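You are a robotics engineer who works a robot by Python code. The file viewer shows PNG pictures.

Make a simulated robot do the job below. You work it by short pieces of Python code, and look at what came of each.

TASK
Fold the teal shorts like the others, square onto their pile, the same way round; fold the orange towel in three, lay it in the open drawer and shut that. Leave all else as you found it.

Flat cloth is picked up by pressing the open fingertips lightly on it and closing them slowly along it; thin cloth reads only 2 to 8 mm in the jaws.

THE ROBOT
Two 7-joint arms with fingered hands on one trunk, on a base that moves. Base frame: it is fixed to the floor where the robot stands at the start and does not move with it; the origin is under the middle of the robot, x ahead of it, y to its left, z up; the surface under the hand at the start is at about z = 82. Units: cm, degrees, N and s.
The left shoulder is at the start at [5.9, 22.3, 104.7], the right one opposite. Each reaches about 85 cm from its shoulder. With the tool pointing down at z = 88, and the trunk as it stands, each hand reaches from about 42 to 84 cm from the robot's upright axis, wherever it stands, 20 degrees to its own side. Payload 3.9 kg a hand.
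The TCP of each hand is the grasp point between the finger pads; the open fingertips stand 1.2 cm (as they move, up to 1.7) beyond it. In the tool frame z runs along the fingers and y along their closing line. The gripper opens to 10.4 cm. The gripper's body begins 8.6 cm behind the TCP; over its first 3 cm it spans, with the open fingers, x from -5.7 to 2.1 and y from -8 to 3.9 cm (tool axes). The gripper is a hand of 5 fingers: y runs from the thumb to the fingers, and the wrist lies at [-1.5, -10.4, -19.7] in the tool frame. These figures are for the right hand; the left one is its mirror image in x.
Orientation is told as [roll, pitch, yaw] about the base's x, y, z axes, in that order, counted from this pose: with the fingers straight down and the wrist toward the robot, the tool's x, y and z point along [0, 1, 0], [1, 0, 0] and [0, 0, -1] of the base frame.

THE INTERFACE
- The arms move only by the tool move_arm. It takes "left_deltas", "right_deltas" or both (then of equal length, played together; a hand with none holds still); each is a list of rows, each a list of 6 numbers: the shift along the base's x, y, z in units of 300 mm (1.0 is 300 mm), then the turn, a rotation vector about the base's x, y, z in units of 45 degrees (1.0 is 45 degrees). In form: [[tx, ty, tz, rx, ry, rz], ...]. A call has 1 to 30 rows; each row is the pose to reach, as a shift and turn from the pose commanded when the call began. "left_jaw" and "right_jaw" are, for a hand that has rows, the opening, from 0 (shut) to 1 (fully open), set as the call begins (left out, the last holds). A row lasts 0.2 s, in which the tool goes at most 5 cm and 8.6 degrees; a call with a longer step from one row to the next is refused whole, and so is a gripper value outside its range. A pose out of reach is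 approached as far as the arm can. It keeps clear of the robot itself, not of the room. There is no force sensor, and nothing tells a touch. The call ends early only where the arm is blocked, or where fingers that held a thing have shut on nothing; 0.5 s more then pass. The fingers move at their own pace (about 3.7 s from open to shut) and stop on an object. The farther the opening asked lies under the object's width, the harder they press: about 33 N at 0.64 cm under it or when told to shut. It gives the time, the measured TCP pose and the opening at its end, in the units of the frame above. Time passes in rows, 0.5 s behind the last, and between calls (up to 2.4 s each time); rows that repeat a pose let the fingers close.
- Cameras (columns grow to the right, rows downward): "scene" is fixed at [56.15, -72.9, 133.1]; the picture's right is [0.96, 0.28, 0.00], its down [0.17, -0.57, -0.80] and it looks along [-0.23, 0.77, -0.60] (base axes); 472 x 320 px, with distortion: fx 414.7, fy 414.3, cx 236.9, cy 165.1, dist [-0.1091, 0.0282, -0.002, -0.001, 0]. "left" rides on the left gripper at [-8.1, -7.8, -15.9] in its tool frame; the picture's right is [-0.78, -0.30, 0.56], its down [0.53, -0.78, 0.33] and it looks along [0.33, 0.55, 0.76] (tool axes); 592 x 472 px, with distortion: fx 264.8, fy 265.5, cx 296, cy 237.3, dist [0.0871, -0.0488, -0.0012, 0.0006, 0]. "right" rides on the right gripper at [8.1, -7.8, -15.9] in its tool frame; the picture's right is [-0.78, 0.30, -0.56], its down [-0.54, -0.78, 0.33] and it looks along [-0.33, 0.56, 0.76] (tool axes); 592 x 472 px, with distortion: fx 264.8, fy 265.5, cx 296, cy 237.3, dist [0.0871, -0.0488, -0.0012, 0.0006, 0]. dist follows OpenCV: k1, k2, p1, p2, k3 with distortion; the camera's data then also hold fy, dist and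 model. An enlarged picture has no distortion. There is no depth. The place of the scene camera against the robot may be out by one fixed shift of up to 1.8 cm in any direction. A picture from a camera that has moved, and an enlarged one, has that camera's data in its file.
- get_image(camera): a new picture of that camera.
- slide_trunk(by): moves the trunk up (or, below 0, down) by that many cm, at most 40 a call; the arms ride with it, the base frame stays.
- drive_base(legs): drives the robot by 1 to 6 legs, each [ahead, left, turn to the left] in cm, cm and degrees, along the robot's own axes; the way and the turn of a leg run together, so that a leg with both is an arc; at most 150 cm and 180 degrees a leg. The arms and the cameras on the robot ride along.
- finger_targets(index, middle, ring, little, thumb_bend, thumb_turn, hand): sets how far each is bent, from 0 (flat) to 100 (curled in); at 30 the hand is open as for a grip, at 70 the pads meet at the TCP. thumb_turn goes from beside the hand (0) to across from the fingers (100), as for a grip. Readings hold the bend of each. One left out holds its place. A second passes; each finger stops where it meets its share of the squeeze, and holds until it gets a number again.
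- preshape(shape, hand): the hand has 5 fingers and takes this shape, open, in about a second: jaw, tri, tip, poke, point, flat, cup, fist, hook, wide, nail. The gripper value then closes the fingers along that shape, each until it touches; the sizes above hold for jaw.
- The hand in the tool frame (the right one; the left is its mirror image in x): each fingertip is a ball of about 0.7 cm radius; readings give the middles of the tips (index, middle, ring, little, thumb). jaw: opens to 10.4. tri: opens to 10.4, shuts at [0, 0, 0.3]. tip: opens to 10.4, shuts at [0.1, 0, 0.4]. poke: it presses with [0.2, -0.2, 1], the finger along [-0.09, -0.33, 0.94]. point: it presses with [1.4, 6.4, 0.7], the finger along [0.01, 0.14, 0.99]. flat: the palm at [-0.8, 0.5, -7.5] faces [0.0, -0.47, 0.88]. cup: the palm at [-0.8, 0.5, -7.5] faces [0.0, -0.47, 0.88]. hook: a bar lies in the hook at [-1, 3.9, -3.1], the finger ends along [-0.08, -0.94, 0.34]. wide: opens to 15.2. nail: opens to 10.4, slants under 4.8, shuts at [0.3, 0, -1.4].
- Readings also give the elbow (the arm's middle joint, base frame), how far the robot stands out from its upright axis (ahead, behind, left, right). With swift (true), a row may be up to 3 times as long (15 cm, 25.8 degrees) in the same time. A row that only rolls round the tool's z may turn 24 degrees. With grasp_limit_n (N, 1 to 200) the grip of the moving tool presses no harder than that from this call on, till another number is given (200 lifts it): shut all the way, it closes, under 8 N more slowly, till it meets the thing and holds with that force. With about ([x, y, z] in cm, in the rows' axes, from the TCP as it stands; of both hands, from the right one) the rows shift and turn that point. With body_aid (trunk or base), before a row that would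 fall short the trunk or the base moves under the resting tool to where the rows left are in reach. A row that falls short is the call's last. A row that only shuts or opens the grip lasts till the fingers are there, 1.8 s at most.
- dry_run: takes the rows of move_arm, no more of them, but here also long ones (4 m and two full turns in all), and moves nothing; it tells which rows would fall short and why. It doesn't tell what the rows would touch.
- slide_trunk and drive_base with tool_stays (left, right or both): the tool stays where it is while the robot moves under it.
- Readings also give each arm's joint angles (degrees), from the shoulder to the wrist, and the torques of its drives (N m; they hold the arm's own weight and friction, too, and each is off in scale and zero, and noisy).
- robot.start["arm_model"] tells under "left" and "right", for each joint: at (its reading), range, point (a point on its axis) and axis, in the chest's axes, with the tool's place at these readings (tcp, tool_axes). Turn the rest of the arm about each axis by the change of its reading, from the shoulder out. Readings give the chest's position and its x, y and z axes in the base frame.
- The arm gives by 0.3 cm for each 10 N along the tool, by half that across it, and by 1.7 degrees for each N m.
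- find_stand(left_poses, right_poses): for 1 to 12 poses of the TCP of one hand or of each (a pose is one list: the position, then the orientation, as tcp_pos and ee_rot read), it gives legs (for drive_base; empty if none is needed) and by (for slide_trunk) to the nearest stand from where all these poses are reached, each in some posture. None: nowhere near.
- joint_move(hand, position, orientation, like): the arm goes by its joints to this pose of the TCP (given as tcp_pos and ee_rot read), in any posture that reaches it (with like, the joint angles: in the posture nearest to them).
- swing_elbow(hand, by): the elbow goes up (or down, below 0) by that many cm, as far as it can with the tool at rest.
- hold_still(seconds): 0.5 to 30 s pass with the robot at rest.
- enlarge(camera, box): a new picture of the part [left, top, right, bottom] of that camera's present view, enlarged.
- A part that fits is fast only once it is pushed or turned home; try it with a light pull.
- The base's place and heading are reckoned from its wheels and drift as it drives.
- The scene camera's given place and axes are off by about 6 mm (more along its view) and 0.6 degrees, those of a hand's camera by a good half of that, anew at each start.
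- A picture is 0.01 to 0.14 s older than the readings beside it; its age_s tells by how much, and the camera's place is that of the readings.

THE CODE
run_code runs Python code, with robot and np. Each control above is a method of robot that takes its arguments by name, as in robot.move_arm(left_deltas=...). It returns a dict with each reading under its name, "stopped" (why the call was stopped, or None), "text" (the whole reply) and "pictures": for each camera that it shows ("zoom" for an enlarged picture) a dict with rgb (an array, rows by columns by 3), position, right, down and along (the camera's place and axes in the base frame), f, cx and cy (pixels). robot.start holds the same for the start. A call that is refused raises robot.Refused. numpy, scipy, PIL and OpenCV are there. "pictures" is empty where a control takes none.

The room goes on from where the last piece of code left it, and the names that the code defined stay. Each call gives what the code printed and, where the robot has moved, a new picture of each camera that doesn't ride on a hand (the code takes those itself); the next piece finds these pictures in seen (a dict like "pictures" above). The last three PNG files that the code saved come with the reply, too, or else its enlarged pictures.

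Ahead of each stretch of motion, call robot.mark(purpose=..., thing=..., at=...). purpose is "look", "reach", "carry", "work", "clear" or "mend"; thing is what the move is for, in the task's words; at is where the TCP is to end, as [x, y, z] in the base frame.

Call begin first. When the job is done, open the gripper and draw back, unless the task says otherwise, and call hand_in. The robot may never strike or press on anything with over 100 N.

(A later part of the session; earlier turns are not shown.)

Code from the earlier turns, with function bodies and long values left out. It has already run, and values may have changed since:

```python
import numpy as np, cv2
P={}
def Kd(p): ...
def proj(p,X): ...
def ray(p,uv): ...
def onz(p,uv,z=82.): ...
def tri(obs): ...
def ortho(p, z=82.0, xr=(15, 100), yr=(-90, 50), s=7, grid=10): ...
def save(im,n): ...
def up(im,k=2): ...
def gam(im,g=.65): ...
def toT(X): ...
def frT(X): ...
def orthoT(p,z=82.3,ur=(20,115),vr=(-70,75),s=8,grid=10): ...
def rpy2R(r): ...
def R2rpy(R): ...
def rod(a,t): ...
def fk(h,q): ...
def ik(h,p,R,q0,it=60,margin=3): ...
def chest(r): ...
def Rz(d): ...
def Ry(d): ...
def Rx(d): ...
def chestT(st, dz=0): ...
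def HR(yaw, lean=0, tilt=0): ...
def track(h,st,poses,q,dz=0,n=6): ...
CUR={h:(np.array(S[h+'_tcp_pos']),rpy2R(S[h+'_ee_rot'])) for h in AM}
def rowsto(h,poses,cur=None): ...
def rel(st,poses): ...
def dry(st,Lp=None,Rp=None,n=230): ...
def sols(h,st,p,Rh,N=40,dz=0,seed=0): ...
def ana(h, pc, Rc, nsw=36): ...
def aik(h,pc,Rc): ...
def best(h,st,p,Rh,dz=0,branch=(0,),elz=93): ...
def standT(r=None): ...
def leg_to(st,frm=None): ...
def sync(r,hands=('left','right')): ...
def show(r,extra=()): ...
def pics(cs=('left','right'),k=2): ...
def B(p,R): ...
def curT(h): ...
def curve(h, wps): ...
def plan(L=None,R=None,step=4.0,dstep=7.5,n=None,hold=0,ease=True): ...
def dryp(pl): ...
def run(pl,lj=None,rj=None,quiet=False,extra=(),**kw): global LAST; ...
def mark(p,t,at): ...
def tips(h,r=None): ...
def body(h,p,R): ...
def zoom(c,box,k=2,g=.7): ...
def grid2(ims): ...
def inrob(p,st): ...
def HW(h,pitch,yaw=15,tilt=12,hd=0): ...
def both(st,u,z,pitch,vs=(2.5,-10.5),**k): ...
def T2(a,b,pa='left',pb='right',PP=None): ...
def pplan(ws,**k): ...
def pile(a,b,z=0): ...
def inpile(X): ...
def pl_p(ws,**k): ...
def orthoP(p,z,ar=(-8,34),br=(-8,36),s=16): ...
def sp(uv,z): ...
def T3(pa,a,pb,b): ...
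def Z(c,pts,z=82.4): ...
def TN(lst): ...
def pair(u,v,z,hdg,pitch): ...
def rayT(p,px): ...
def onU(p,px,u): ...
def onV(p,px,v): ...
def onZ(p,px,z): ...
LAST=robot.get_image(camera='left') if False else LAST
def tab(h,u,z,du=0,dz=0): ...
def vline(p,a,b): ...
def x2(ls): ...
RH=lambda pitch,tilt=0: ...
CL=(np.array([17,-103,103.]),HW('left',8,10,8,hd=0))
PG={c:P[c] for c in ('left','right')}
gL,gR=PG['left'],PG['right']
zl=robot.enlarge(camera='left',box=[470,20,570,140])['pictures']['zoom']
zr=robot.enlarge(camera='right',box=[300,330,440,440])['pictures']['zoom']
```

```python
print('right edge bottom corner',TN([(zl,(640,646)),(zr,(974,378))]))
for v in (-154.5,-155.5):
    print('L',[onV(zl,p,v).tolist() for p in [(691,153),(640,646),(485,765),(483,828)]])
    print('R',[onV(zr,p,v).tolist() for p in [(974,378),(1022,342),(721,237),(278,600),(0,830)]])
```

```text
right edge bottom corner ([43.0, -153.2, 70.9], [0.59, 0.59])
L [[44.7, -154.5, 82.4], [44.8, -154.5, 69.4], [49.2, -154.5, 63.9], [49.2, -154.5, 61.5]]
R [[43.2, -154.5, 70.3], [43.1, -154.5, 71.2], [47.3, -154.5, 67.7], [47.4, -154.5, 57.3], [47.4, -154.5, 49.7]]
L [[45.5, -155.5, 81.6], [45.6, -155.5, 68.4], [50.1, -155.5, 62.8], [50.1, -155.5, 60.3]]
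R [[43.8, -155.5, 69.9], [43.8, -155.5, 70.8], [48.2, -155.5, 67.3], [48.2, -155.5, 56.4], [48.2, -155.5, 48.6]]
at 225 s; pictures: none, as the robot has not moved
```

```python
mark('work','drawer',(43.7,-133.05,74.1))
ds=[.4,1.1,1.9,2.6,3.2,3.7,4.1,4.4,4.7]
pl={'right':[(frT([39+d,-133-.01*d,74.1]),CUR['right'][1]) for d in ds]}
run(pl,extra=('bend','joint torques'))
pics()
zl2=robot.enlarge(camera='left',box=[470,20,570,140])['pictures']['zoom']
zr2=robot.enlarge(camera='right',box=[300,330,440,440])['pictures']['zoom']
save(np.hstack([gam(zl2['rgb'],.7),gam(zr2['rgb'],.7)]),'z1.png')
```

```text
t 227.5 stopped None stand [ -37.6 -130.1    0.5] chest [-82.95, -106.13, 105.49] out [83.0, 42.0, 58.0, 28.0]
  left T [  16.88 -102.88  103.  ] rot [-6.3, -9.3, -32.9] w 4.76 q [108.5, 64.6, -71.4, 107.0, 80.9, -72.2, 35.5] elb [-16. -79. 108.]
      bend [52.0, 52.0, 52.0, 52.0, 52.0, 100.0]
      joint torques [10.77, -1.93, 7.12, -0.92, -0.47, 0.73, -0.14]
  right T [  43.35 -132.95   74.23] rot [0.2, -36.1, -23.6] w 0.0 q [85.8, -1.5, -113.1, 34.8, 6.2, -36.1, 108.5] elb [  -0. -149.   96.]
      bend [71.0, 73.0, 71.0, 71.0, 68.0, 100.0]
      joint torques [21.26, 0.24, 3.45, -2.81, -0.74, -0.08, 0.07]
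  err right [-0.35  0.1   0.13]
at 227 s; pictures: scene, left.png, right.png, z1.png
```

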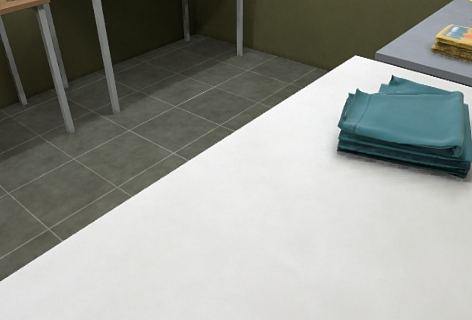

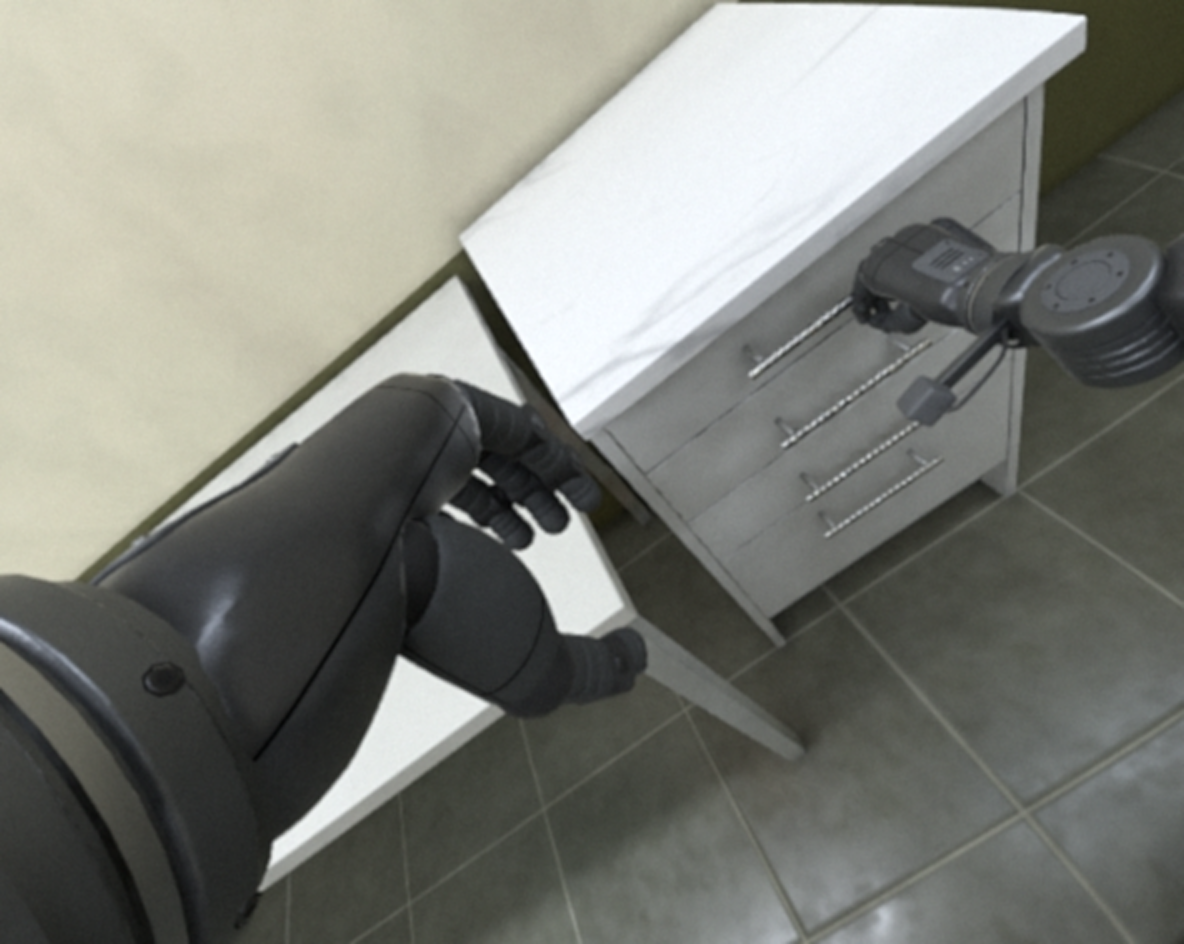

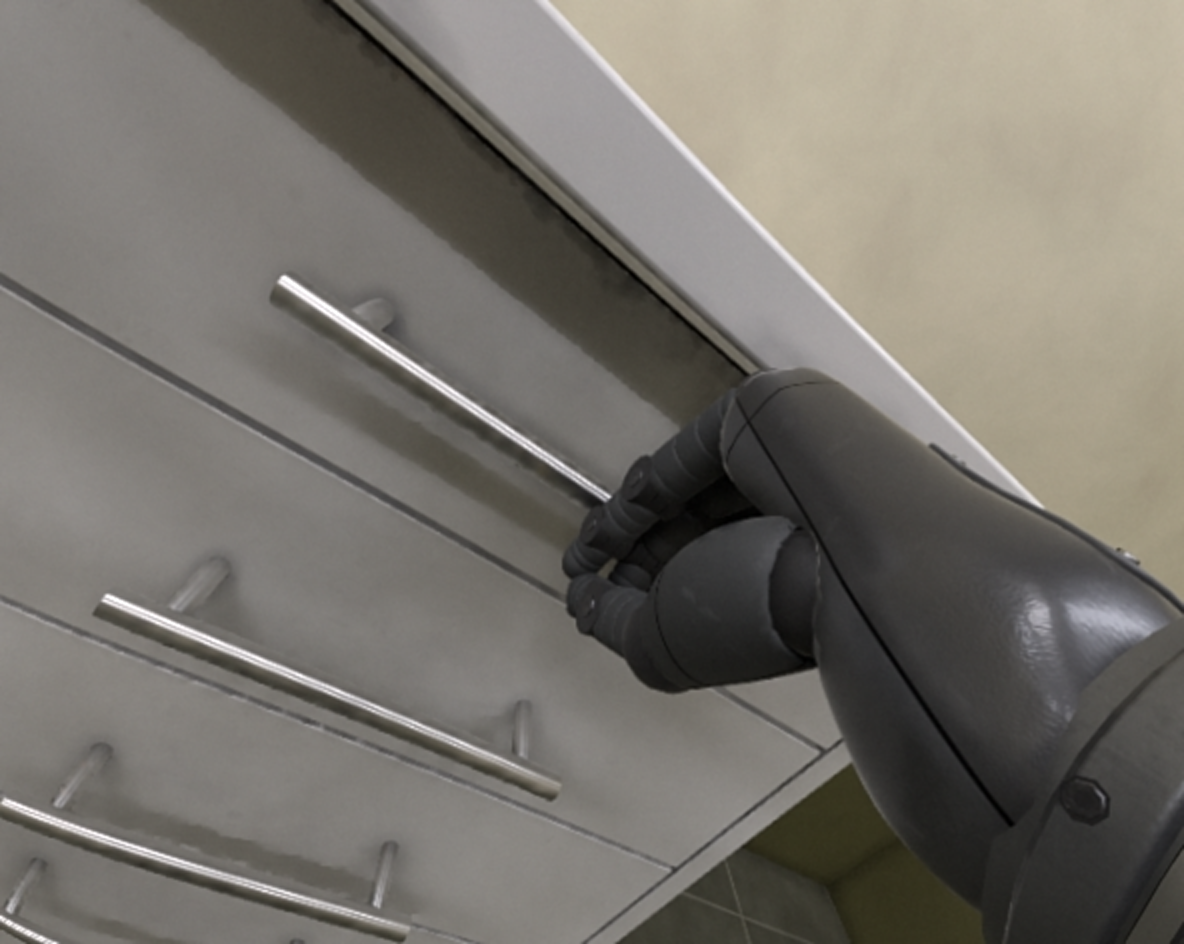

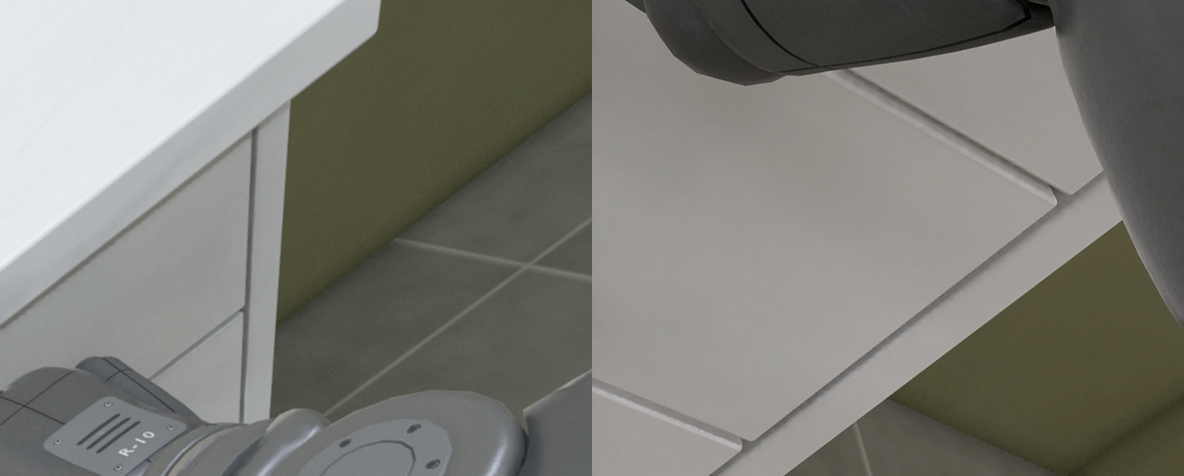

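```python
endR=(np.array([16,-150,100.]),HW('right',8,8,8,hd=0)); endL=(np.array([15,-108,101.]),HW('left',8,8,8,hd=0))
L1=(np.array([16.6,-104,102.6]),CL[1]); L2=(np.array([15.8,-106,101.8]),CL[1])
pl=plan(L=[L1,L2,endL],R=[(np.array([35,-133.6,75.]),RH(33)),(np.array([23,-141,86.]),RH(20,4)),endR],step=3.2)
print([toT(p).round(1).tolist() for p,_ in pl['right'][:4]])
r=dryp(pl)
if 'every row is in reach' in r['text']:
    mark('clear','drawer',(16,-150,100))
    run(pl,lj=1,rj=1)
    pics()
```

```text
[[42.6, -132.7, 74.1], [40.3, -132.4, 74.3], [37.4, -132.8, 74.6], [34.6, -133.8, 75.1]]
17 rows; every row is in reach
t 231.4 stopped None stand [ -37.6 -130.1    0.5] chest [-82.84, -106.35, 105.43] out [61.0, 42.0, 58.0, 57.0]
  left T [  14.96 -108.    100.96] rot [-6.6, -9.0, -31.0] w 10.32 q [107.6, 61.6, -72.4, 115.8, 74.7, -74.2, 49.3] elb [-15. -80. 108.]
  right T [  15.96 -149.96  100.03] rot [7.0, -9.1, -14.5] w 9.57 q [132.2, 59.2, -104.8, 115.6, 78.0, -60.2, 56.6] elb [ -15. -179.  114.]
  err left [-0.04 -0.   -0.04]
  err right [-0.04  0.04  0.03]
at 233 s; pictures: scene, left.png, right.png
```

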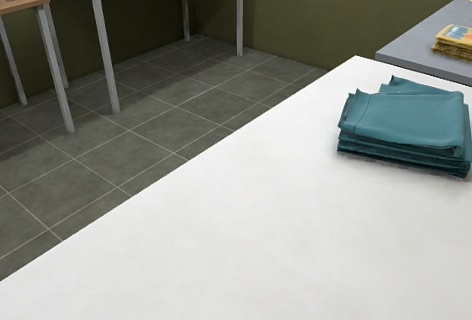

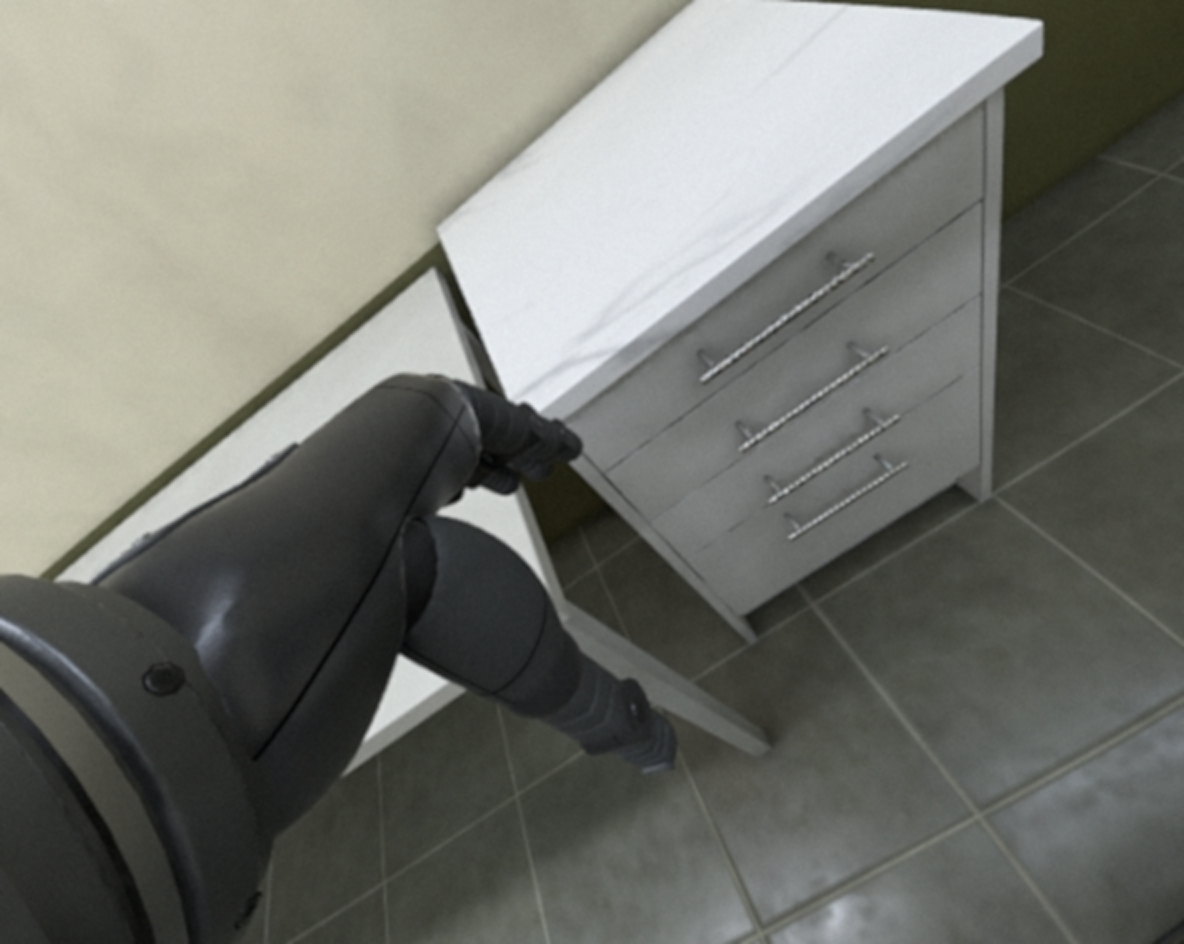

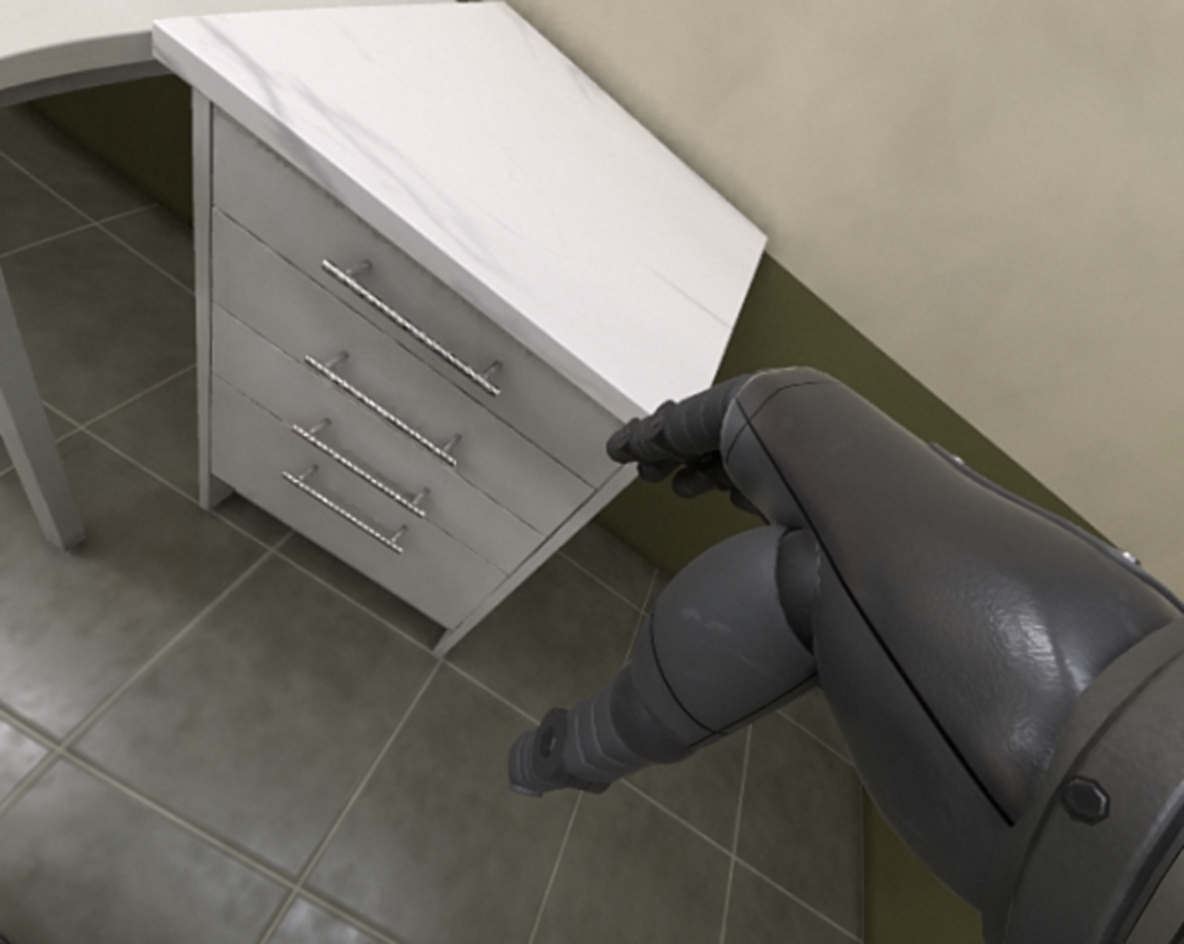

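```python
save(np.hstack([zoom('left',[440,30,520,130],1,.7),zoom('right',[75,35,155,125],1,.7)]),'z1.png')
save(zoom('scene',[325,60,472,195],2,.8),'z2.png')
```

```text
at 236 s; pictures: z1.png, z2.png
```

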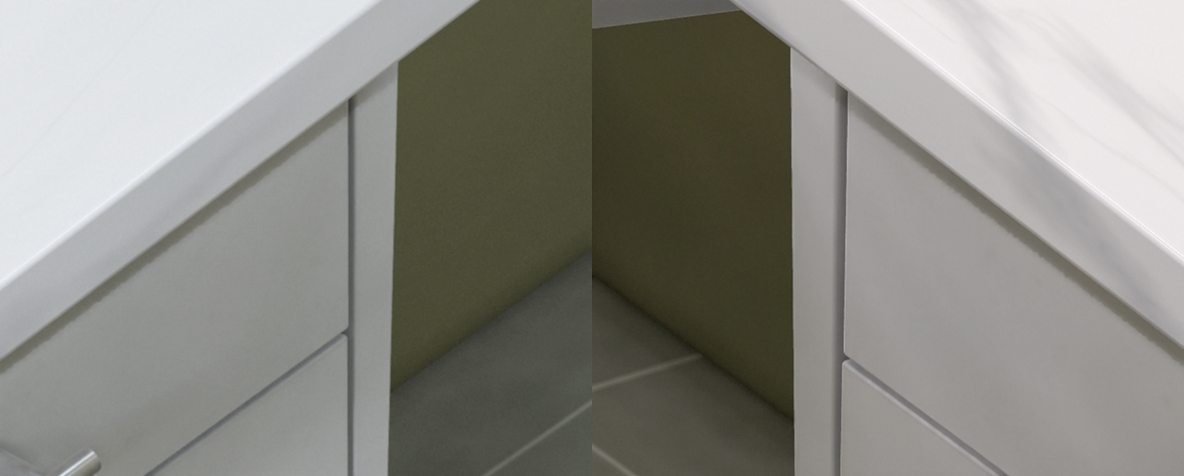

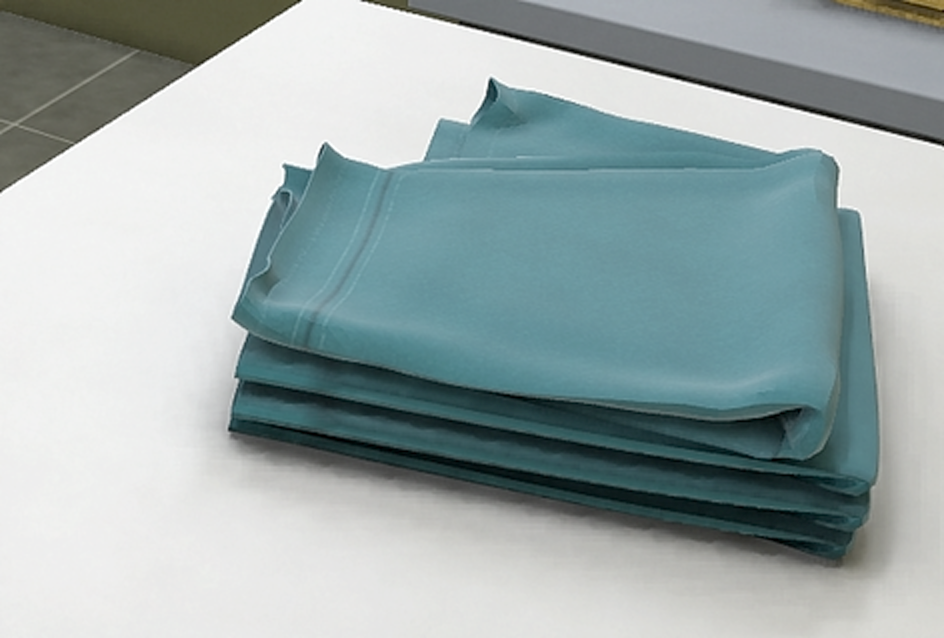

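Request:
hand_in()

```text
Handed in.
```

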